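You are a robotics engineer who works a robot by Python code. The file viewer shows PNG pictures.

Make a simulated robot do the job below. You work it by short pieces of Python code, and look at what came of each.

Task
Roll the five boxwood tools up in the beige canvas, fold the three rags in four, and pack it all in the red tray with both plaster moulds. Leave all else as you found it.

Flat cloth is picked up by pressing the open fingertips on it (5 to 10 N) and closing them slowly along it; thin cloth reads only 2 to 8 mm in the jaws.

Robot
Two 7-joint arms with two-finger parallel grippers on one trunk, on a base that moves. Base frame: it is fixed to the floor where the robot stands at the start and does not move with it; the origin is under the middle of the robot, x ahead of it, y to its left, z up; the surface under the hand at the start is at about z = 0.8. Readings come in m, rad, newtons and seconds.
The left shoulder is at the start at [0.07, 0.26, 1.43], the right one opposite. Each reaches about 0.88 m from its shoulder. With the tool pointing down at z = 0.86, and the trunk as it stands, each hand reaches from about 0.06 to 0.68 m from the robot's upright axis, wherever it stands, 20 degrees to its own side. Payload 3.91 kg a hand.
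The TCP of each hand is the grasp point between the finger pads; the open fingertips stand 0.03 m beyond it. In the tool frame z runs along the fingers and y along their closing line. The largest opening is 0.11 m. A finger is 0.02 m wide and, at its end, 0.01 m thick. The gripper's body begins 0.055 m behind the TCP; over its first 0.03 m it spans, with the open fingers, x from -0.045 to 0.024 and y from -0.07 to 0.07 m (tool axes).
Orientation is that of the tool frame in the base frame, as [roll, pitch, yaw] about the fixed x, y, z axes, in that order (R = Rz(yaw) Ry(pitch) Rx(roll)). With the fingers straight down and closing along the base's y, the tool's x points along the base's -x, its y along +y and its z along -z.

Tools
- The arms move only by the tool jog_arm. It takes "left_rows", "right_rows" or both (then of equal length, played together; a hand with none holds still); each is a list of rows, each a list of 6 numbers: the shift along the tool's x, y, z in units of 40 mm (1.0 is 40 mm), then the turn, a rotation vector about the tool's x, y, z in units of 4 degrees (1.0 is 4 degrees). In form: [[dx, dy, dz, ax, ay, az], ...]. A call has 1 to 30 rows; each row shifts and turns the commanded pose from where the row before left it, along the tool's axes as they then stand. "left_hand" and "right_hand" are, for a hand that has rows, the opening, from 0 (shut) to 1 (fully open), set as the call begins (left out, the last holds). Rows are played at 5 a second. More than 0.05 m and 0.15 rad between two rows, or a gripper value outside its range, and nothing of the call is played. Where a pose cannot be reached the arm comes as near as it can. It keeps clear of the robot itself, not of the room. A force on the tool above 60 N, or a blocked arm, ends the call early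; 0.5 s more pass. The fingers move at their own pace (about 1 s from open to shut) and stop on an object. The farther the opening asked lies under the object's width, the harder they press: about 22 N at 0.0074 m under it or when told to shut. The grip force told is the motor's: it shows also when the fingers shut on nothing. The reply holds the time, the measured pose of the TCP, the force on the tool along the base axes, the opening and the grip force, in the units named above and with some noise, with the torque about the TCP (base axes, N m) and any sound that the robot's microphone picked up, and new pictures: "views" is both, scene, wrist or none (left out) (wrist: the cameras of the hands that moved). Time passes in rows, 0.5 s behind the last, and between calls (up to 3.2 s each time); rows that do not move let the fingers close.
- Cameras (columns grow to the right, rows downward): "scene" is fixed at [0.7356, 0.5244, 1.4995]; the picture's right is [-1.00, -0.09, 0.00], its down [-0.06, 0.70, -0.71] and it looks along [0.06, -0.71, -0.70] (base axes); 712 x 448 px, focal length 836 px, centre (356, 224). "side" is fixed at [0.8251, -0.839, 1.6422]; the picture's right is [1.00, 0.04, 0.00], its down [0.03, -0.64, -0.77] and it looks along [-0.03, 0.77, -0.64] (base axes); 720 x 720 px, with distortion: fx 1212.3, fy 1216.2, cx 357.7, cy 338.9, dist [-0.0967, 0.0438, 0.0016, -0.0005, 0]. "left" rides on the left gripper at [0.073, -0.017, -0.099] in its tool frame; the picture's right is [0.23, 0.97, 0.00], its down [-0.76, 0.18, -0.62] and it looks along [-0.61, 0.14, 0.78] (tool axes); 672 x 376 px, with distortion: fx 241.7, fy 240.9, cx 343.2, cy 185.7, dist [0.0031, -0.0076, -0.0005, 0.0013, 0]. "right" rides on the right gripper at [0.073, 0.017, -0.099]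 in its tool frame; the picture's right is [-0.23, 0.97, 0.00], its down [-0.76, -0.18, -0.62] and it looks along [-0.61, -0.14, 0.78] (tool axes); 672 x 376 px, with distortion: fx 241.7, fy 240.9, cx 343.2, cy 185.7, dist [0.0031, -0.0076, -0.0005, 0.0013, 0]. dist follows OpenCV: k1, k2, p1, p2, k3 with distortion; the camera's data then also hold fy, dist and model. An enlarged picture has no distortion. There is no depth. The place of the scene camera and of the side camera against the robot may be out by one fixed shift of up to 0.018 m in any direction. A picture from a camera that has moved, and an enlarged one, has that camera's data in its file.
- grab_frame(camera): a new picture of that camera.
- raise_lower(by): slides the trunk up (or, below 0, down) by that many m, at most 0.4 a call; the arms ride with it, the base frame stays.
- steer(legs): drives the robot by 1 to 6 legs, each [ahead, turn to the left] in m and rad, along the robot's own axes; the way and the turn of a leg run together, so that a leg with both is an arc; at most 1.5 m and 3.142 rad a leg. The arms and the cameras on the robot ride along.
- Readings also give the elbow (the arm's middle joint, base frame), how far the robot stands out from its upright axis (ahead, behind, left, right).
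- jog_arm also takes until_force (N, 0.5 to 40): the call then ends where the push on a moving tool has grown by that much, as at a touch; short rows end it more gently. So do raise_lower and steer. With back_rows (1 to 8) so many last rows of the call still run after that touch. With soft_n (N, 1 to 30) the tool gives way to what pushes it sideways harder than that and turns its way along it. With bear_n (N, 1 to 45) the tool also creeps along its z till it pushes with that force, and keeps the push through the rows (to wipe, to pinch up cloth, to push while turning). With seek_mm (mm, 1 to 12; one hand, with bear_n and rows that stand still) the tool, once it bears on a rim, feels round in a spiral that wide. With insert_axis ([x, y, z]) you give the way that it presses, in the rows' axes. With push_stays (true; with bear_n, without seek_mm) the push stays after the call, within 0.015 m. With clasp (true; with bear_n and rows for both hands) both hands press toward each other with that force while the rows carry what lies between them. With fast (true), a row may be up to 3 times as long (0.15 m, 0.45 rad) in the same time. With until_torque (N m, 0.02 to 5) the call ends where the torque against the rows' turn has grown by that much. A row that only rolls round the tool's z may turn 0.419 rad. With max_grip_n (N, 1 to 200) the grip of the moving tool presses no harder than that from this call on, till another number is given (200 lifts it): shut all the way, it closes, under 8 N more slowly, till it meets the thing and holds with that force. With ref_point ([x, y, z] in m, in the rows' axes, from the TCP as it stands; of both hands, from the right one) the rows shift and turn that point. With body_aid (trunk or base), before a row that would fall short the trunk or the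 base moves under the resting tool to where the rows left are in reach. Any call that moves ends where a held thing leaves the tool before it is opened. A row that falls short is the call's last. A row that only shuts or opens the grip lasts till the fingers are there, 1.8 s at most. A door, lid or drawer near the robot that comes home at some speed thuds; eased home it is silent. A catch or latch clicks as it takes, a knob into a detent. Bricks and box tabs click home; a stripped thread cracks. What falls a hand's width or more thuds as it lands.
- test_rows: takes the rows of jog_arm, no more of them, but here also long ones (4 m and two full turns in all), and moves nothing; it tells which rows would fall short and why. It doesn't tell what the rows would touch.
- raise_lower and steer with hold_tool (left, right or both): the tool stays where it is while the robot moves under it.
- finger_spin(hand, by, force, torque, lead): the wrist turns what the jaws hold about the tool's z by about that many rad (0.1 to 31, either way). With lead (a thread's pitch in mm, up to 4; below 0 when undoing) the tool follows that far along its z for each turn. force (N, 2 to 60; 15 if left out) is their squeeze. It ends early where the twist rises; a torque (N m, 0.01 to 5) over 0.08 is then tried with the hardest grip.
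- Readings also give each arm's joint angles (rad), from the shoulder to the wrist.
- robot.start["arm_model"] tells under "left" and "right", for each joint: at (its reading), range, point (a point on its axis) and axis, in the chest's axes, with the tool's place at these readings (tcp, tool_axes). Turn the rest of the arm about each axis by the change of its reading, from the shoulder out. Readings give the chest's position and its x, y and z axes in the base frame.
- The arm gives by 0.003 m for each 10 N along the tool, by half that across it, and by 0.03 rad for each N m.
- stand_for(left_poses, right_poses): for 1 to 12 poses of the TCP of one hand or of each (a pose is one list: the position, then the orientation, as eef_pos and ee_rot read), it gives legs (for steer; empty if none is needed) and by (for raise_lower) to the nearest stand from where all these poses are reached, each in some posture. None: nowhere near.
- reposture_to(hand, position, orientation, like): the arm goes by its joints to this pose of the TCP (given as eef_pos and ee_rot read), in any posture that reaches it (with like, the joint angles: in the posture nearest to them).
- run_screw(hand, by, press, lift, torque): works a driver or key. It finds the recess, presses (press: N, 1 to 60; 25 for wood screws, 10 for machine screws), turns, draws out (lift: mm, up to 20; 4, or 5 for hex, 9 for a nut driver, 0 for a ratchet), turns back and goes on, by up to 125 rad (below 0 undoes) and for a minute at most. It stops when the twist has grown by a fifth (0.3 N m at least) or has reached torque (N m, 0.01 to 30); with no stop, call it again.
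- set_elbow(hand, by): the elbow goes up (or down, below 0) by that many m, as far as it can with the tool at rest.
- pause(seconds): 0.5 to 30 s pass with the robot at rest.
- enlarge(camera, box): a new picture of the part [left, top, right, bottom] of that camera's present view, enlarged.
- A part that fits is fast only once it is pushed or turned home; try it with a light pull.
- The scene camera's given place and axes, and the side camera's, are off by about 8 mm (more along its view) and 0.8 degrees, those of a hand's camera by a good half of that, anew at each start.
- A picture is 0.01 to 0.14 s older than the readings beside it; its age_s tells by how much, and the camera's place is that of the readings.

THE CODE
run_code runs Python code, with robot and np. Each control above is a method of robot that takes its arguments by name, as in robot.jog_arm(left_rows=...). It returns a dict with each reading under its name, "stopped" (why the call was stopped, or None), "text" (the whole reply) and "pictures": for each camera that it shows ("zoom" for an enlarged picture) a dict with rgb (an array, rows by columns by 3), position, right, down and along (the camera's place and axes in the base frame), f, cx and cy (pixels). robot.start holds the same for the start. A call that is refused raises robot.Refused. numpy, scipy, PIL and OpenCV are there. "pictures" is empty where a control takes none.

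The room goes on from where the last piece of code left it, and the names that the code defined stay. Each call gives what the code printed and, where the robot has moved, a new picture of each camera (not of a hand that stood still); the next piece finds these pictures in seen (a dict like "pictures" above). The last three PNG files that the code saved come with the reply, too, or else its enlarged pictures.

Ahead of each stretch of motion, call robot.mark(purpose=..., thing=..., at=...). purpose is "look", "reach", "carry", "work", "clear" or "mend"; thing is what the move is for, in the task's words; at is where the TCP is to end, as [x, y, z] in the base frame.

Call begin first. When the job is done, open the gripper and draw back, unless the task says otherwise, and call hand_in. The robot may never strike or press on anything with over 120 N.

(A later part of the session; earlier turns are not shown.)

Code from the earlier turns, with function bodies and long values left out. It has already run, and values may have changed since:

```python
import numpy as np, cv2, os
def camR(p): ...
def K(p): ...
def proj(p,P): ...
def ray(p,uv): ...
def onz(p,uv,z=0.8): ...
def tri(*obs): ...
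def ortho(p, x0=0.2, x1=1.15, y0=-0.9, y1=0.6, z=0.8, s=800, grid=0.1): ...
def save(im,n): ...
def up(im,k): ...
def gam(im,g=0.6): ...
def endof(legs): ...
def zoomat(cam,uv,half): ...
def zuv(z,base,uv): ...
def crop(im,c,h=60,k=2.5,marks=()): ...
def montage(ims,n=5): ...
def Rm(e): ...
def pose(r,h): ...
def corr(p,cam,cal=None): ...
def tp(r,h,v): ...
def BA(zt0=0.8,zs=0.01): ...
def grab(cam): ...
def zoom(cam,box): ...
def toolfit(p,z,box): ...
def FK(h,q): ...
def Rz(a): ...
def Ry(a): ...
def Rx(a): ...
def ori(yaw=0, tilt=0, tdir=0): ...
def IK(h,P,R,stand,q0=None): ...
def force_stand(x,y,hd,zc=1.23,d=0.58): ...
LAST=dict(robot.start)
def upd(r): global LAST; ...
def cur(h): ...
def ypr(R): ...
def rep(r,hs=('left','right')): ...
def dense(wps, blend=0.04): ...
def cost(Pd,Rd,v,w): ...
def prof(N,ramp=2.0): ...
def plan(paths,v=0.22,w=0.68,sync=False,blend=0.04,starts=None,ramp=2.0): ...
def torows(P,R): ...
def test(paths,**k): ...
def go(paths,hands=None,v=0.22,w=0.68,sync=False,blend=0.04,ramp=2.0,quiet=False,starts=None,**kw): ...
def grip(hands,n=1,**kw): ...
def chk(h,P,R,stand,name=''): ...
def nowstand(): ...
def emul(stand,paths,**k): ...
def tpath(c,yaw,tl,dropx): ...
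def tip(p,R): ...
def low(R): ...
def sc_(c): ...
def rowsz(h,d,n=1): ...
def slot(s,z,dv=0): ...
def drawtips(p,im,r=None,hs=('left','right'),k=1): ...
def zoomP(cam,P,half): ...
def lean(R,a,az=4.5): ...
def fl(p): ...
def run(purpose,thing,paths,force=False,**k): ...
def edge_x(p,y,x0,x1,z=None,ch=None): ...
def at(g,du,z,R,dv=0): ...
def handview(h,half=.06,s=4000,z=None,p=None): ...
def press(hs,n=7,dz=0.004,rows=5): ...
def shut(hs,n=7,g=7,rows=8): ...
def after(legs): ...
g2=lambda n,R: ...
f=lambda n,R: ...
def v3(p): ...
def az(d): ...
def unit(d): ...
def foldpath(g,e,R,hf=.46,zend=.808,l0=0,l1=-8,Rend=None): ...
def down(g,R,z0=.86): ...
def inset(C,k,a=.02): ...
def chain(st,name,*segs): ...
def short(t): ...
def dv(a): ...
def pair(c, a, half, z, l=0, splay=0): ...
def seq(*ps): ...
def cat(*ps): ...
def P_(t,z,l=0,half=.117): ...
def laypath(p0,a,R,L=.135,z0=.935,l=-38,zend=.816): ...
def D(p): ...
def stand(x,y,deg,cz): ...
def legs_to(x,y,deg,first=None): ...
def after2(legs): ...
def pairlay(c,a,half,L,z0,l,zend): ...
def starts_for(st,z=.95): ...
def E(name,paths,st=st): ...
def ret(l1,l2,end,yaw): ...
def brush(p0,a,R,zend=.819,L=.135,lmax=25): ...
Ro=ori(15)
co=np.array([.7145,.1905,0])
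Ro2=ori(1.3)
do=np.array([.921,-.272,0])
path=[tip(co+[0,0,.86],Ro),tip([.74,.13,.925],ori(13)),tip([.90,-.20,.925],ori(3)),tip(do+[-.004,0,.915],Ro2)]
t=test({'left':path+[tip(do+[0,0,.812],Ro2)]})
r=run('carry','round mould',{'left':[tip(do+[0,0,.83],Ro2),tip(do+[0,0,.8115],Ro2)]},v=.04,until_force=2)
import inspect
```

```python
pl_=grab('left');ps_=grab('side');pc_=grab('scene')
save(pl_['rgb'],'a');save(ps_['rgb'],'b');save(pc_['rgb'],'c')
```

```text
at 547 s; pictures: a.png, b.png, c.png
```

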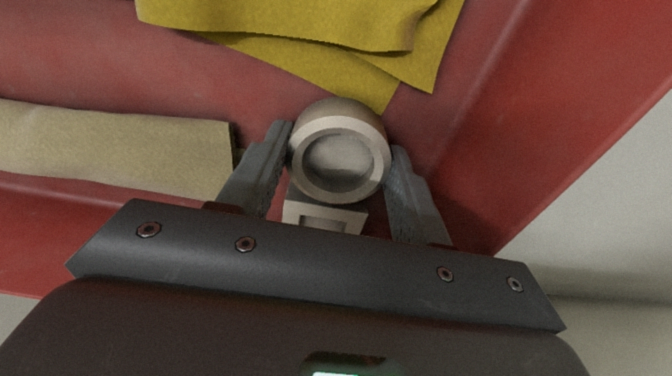

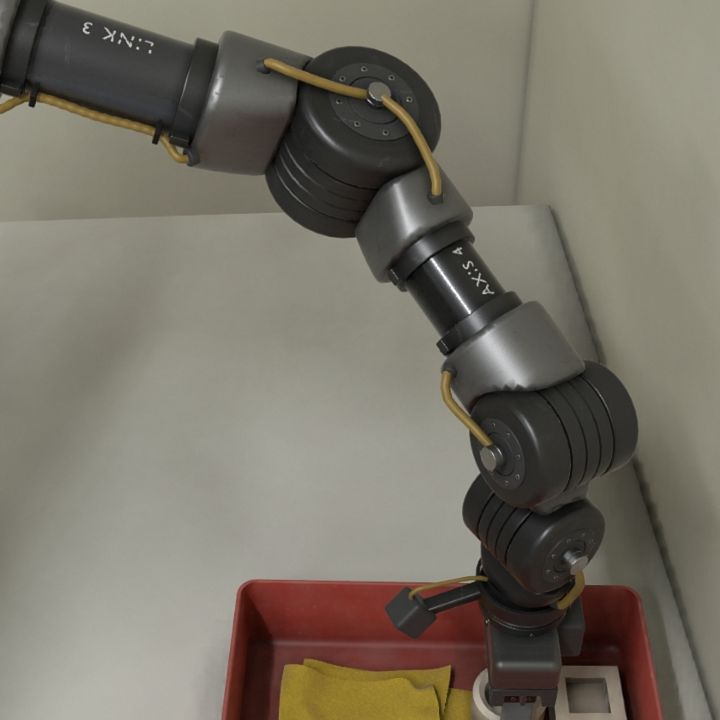

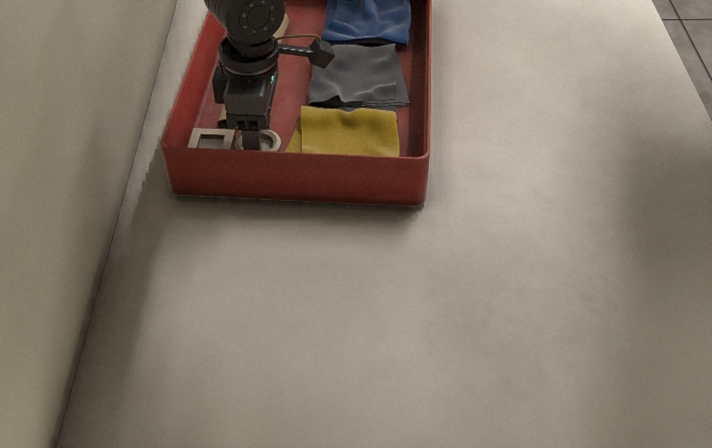

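```python
p,R=cur('left')
up=np.array([0.915,-0.272,0.945])
pth={'left':[(np.array([p[0],p[1],0.90]),R),(up,R)]}
print(test(pth,v=0.1))
robot.mark(purpose='clear',thing='round plaster mould',at=fl(up))
grip({'left':.069},2)
r=go(pth,v=0.1)
```

```text
test 7 rows: every row is in reach
every row is in reach
t 548.1 stopped: None base [0.3027, -0.3775, -0.256] chest z 1.352
  left [ 0.9202 -0.2722  0.844 ] yaw,tilt 1.3 0.3 F [-0.2, 0.1, 0.1] open 0.0688 grip 0.1 elb [0.7909, -0.114, 1.225] q [ 1.23  0.4  -1.85  1.08 -1.07 -0.09  2.55]
  * left joints allow a turn about the tool's z of: [5.934, -0.698]
t 549.9 stopped: None base [0.3027, -0.3775, -0.256] chest z 1.3521
  left [ 0.9149 -0.2713  0.9453] yaw,tilt 1.3 0.4 F [-0.3, -0.2, -0.3] open 0.0688 grip 0.1 elb [0.803, -0.08, 1.285] q [ 1.4   0.51 -1.77  1.37 -1.26 -0.1   2.72]
  * left joints allow a turn about the tool's z of: [5.934, -0.349]
at 550 s; pictures: scene, left, side
```

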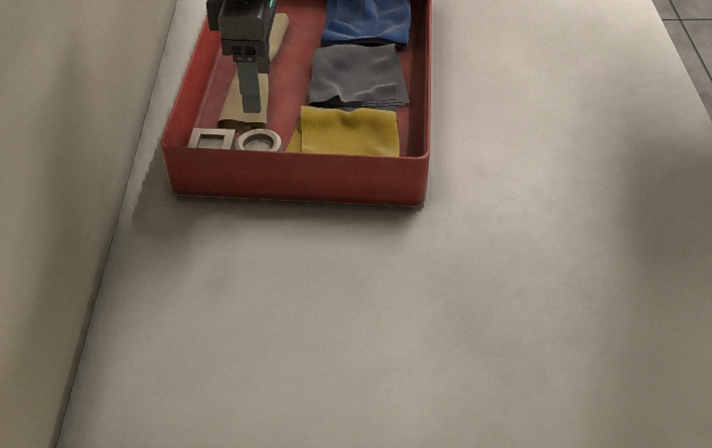

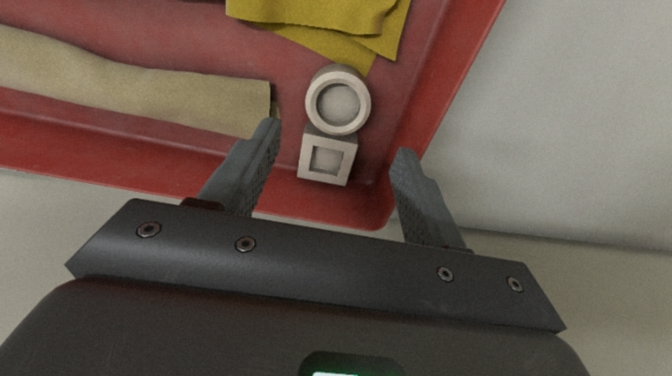

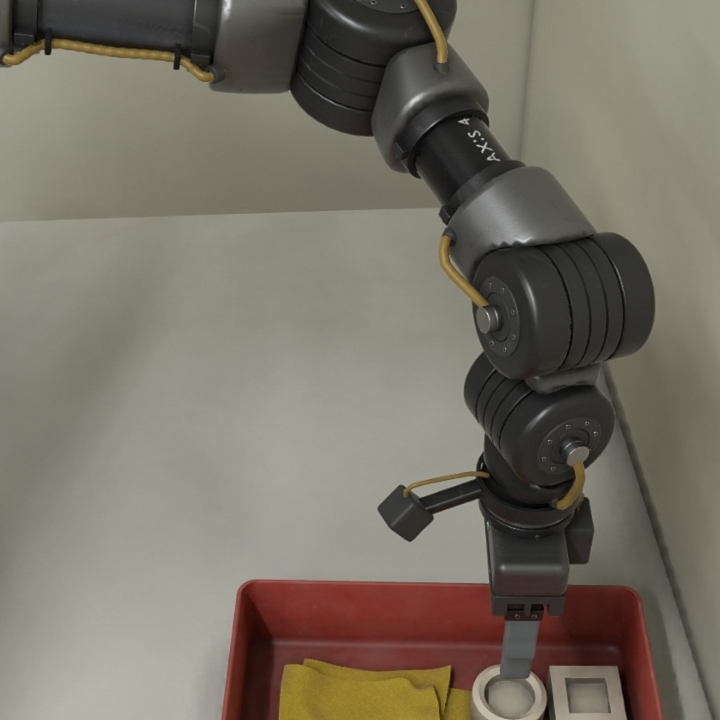

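```python
pr_=grab('right')
save(gam(pr_['rgb']) if False else pr_['rgb'],'a')
z1=zoom('scene',[160,0,440,176]);save(z1['rgb'],'b')
z2=zoom('left',[160,0,460,200]);save(z2['rgb'],'c')
```

```text
at 550 s; pictures: a.png, b.png, c.png
```

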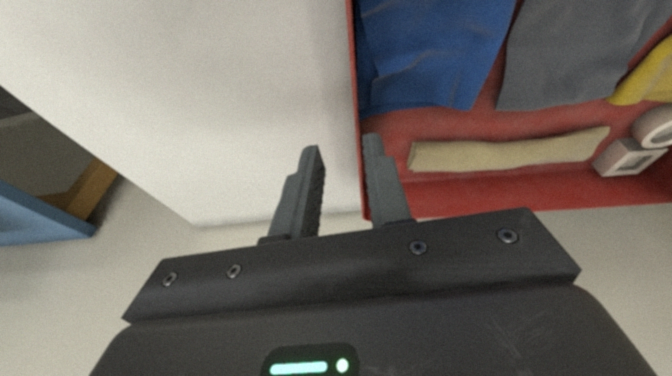

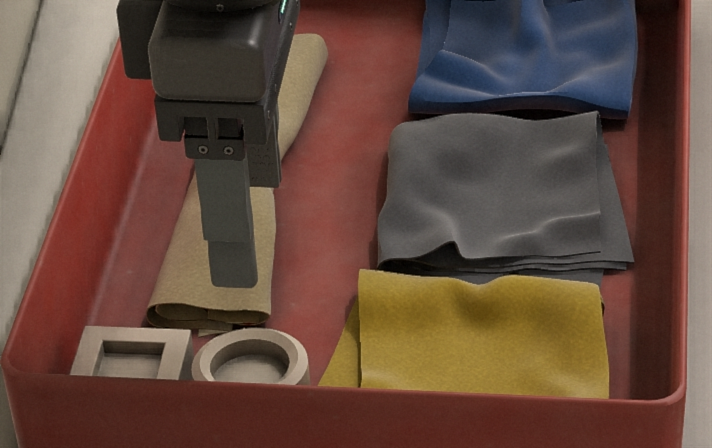

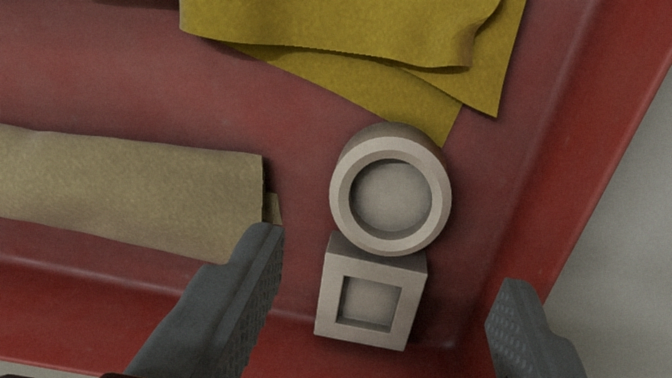

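```python
pL,RL=cur('left');pR,RR=cur('right')
paths={'left':[(np.array([0.76,-0.10,1.02]),lean(ori(-20),12,-30))],
       'right':[(np.array([0.665,-0.62,1.02]),lean(ori(5),15,0))]}
r=run('clear','red tray with everything packed',paths,hands={'left':.11,'right':.11},v=0.18)
```

```text
test 9 rows: right hand would fall short: row 8, 9 (row 8: joint 5, 7 at its end (1 is at the shoulder); short by 0.008 m and 0.0 rad; the last pose is in reach with the trunk moved by 0.05 m; with body_aid the robot looks for a place from which the rows are in reach)
Traceback (most recent call last):
  File "code189", line 4, in <module>
    r=run('clear','red tray with everything packed',paths,hands={'left':.11,'right':.11},v=0.18)
  File "code27", line 4, in run
    if 'every row' not in t and not force: raise RuntimeError('not in reach')
                                           ^^^^^^^^^^^^^^^^^^^^^^^^^^^^^^^^^^
RuntimeError: not in reach
at 550 s; pictures: scene, side
```

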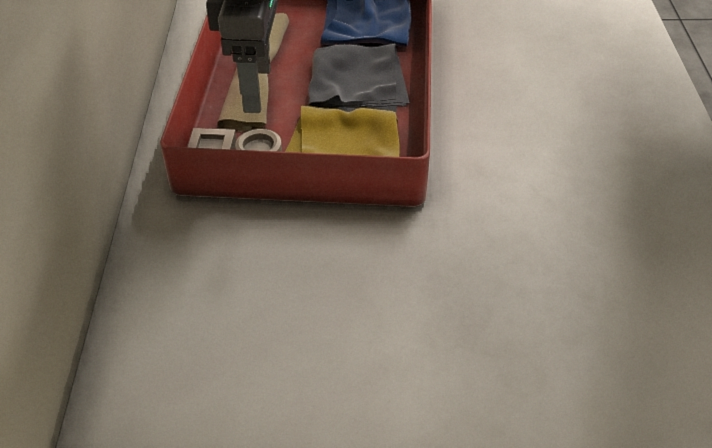

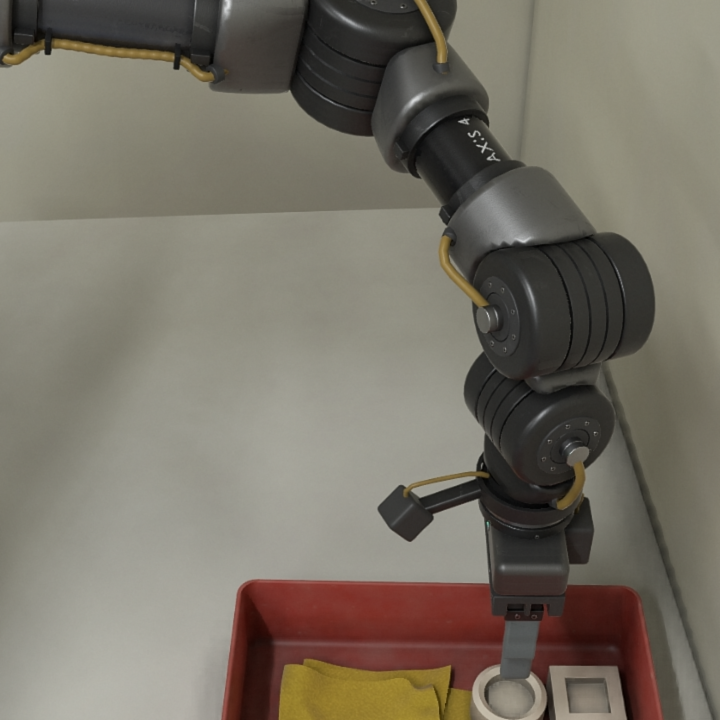

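```python
for pr,Rr in [([0.675,-0.625,1.01],lean(ori(-5),18,0)),([0.68,-0.63,1.0],lean(ori(-10),20,0))]:
    paths['right']=[(np.array(pr),Rr)]
    if 'every row' in test(paths,v=0.18): break
r=run('clear','red tray with everything packed',paths,hands={'left':.11,'right':.11},v=0.18)
```

```text
test 9 rows: right hand would fall short: row 7, 8, 9 (row 7: joint 5, 7 at its end (1 is at the shoulder); short by 0.007 m and 0.017 rad; another posture of the arm reaches the last pose; with body_aid the robot looks for a place from which the rows are in reach)
test 9 rows: right hand would fall short: row 7, 8, 9 (row 7: joint 5, 7 at its end (1 is at the shoulder); short by 0.01 m and 0.017 rad; the last pose is in reach with the trunk moved by -0.05 m; with body_aid the robot looks for a place from which the rows are in reach)
test 9 rows: right hand would fall short: row 7, 8, 9 (row 7: joint 5, 7 at its end (1 is at the shoulder); short by 0.01 m and 0.017 rad; the last pose is in reach with the trunk moved by -0.05 m; with body_aid the robot looks for a place from which the rows are in reach)
Traceback (most recent call last):
  File "code190", line 4, in <module>
    r=run('clear','red tray with everything packed',paths,hands={'left':.11,'right':.11},v=0.18)
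  File "code27", line 4, in run
    if 'every row' not in t and not force: raise RuntimeError('not in reach')
                                           ^^^^^^^^^^^^^^^^^^^^^^^^^^^^^^^^^^
RuntimeError: not in reach
at 550 s; pictures: scene, side
```

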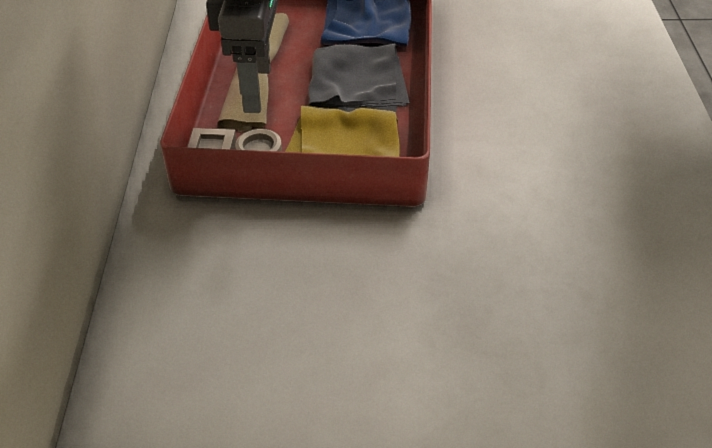

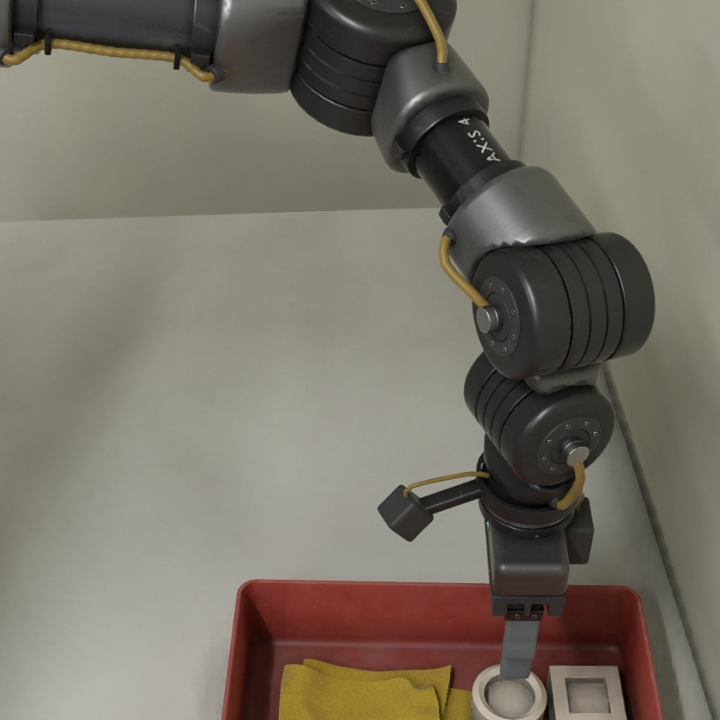

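```python
for pr,Rr in [([0.67,-0.635,1.01],lean(ori(20),15,10)),([0.67,-0.64,1.0],lean(ori(30),15,15)),([0.68,-0.66,1.0],lean(ori(35),12,20))]:
    paths['right']=[(np.array(pr),Rr)]
    if 'every row' in test(paths,v=0.18): break
r=run('clear','red tray with everything packed',paths,hands={'left':.11,'right':.11},v=0.18)
```

```text
test 9 rows: every row is in reach
test 9 rows: every row is in reach
t 552.2 stopped: None base [0.3027, -0.3775, -0.256] chest z 1.35
  left [ 0.7604 -0.1     1.0193] yaw,tilt -20.1 12.1 F [-0.1, -0.3, 0.0] open 0.1099 grip 0.1 elb [0.67, 0.153, 1.328] q [ 1.46  1.24 -1.75  2.35 -1.24 -0.38  2.53]
  right [ 0.6702 -0.6352  1.0101] yaw,tilt 19.8 15.1 F [0.3, 0.1, -0.1] open 0.1099 grip 0.0 elb [0.61, -0.867, 1.353] q [ 1.62  0.43 -2.    2.25 -1.16 -0.48  2.7 ]
  * left joints allow a turn about the tool's z of: [5.411, -0.349] | right joints allow a turn about the tool's z of: [0.175, -5.585]
at 552 s; pictures: scene, right, left, side
```

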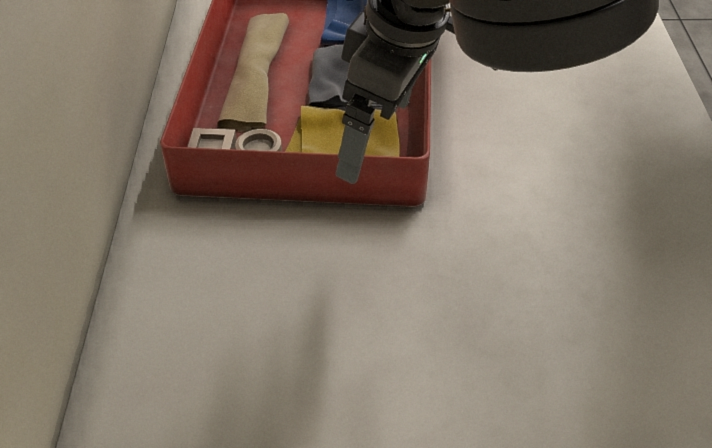

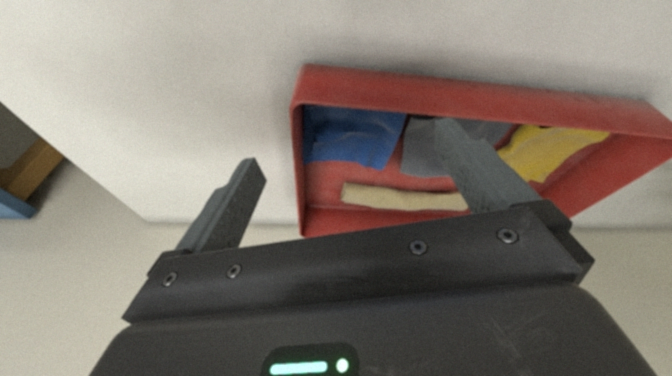

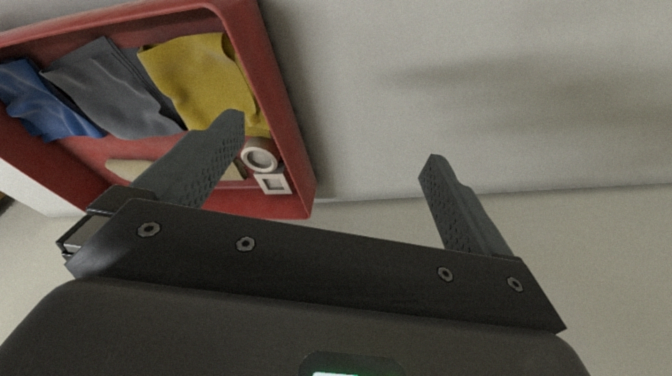

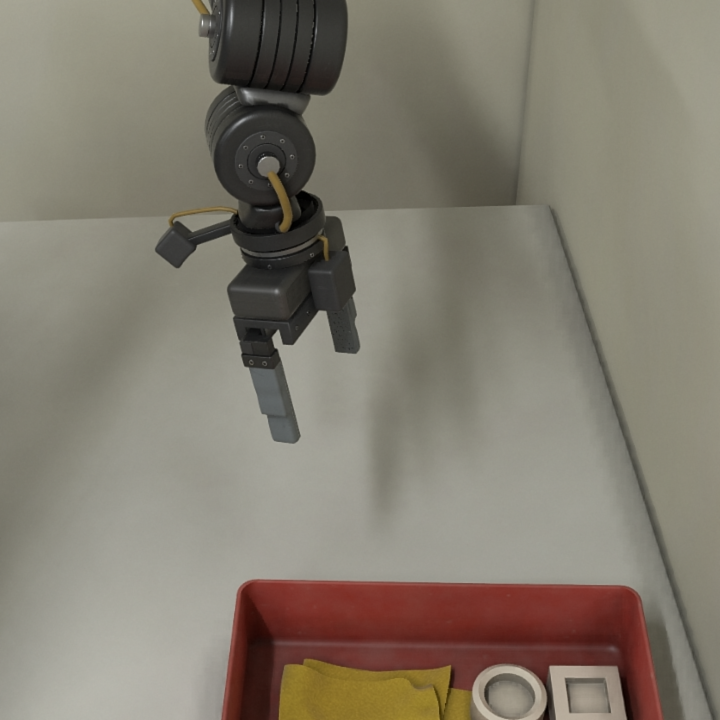

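```python
z1=zoom('right',[280,70,480,220]);save(np.clip(255*(z1['rgb']/255.)**0.75,0,255).astype('uint8'),'a')
z2=zoom('left',[0,10,320,200]);save(np.clip(255*(z2['rgb']/255.)**0.75,0,255).astype('uint8'),'b')
z3=zoom('scene',[170,0,350,160]);save(z3['rgb'],'c')
```

```text
at 552 s; pictures: a.png, b.png, c.png
```

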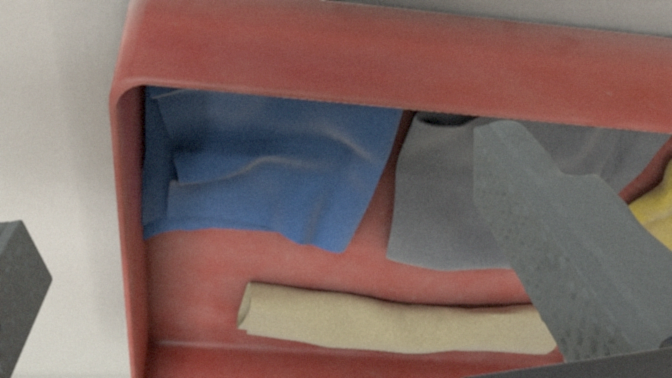

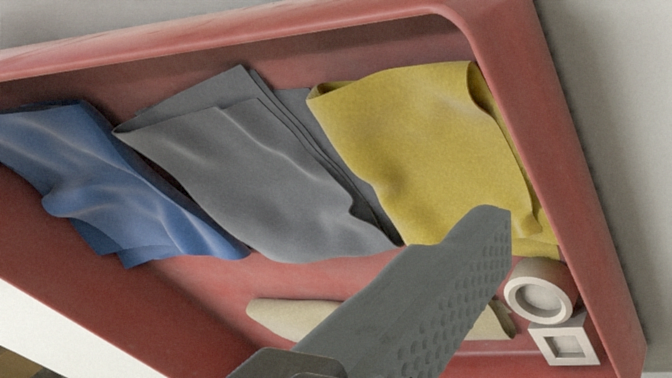

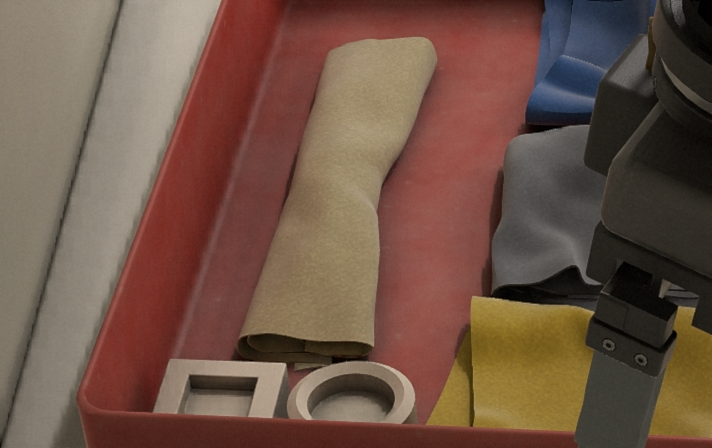

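```python
z1=zoom('left',[0,50,120,150]);save(np.clip(255*(z1['rgb']/255.)**0.65,0,255).astype('uint8'),'a')
z2=zoom('right',[290,95,420,180]);save(np.clip(255*(z2['rgb']/255.)**0.65,0,255).astype('uint8'),'b')
pl2=grab('left');pr2=grab('right')
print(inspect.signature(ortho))
o1=ortho(pl2,0.70,1.04,-0.72,-0.19,0.81,1400,0.05);o2=ortho(pr2,0.70,1.04,-0.72,-0.19,0.81,1400,0.05)
print(type(o1),np.shape(o1))
save(np.vstack([np.asarray(o1),np.asarray(o2)]),'c')
```

```text
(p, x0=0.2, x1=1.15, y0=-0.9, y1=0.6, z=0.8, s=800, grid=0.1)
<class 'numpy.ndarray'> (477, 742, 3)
at 552 s; pictures: a.png, b.png, c.png
```

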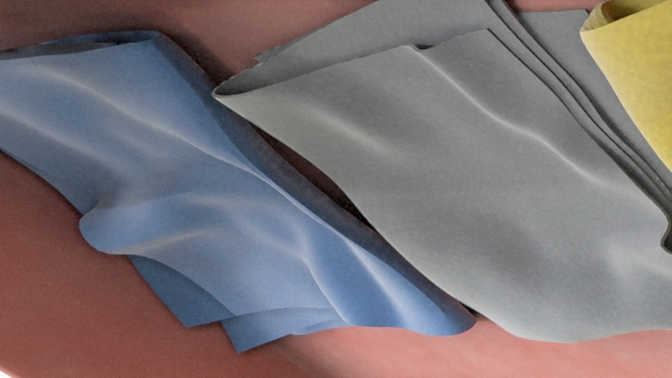

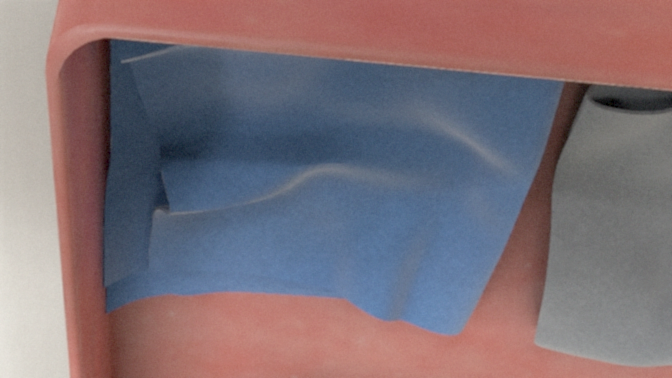

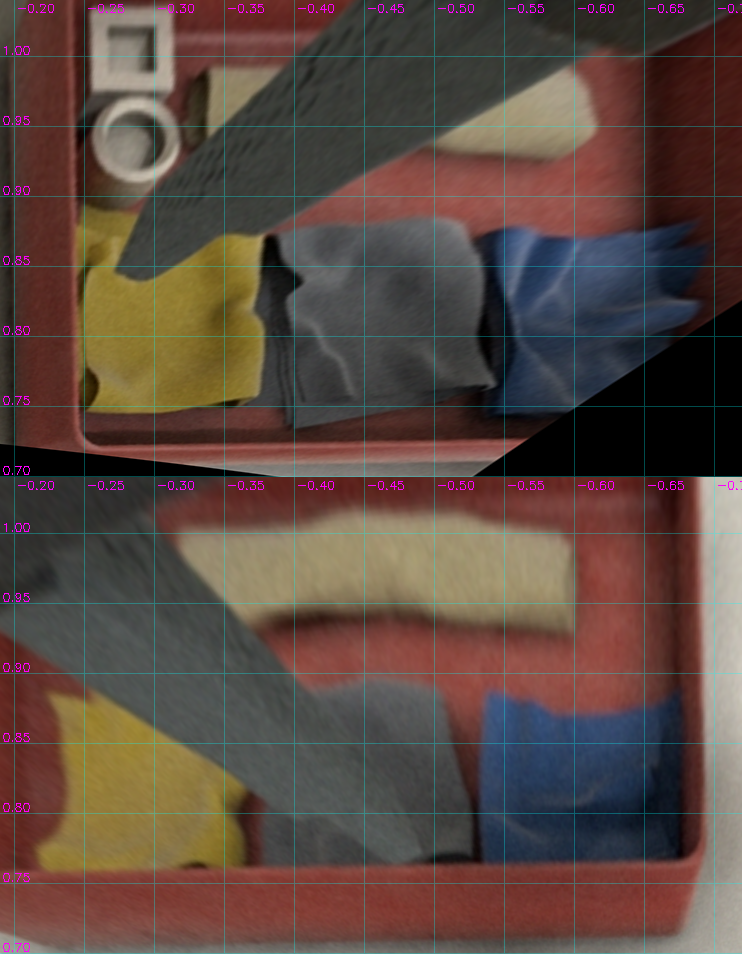

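Request:
hand_in()

```text
Handed in.
```

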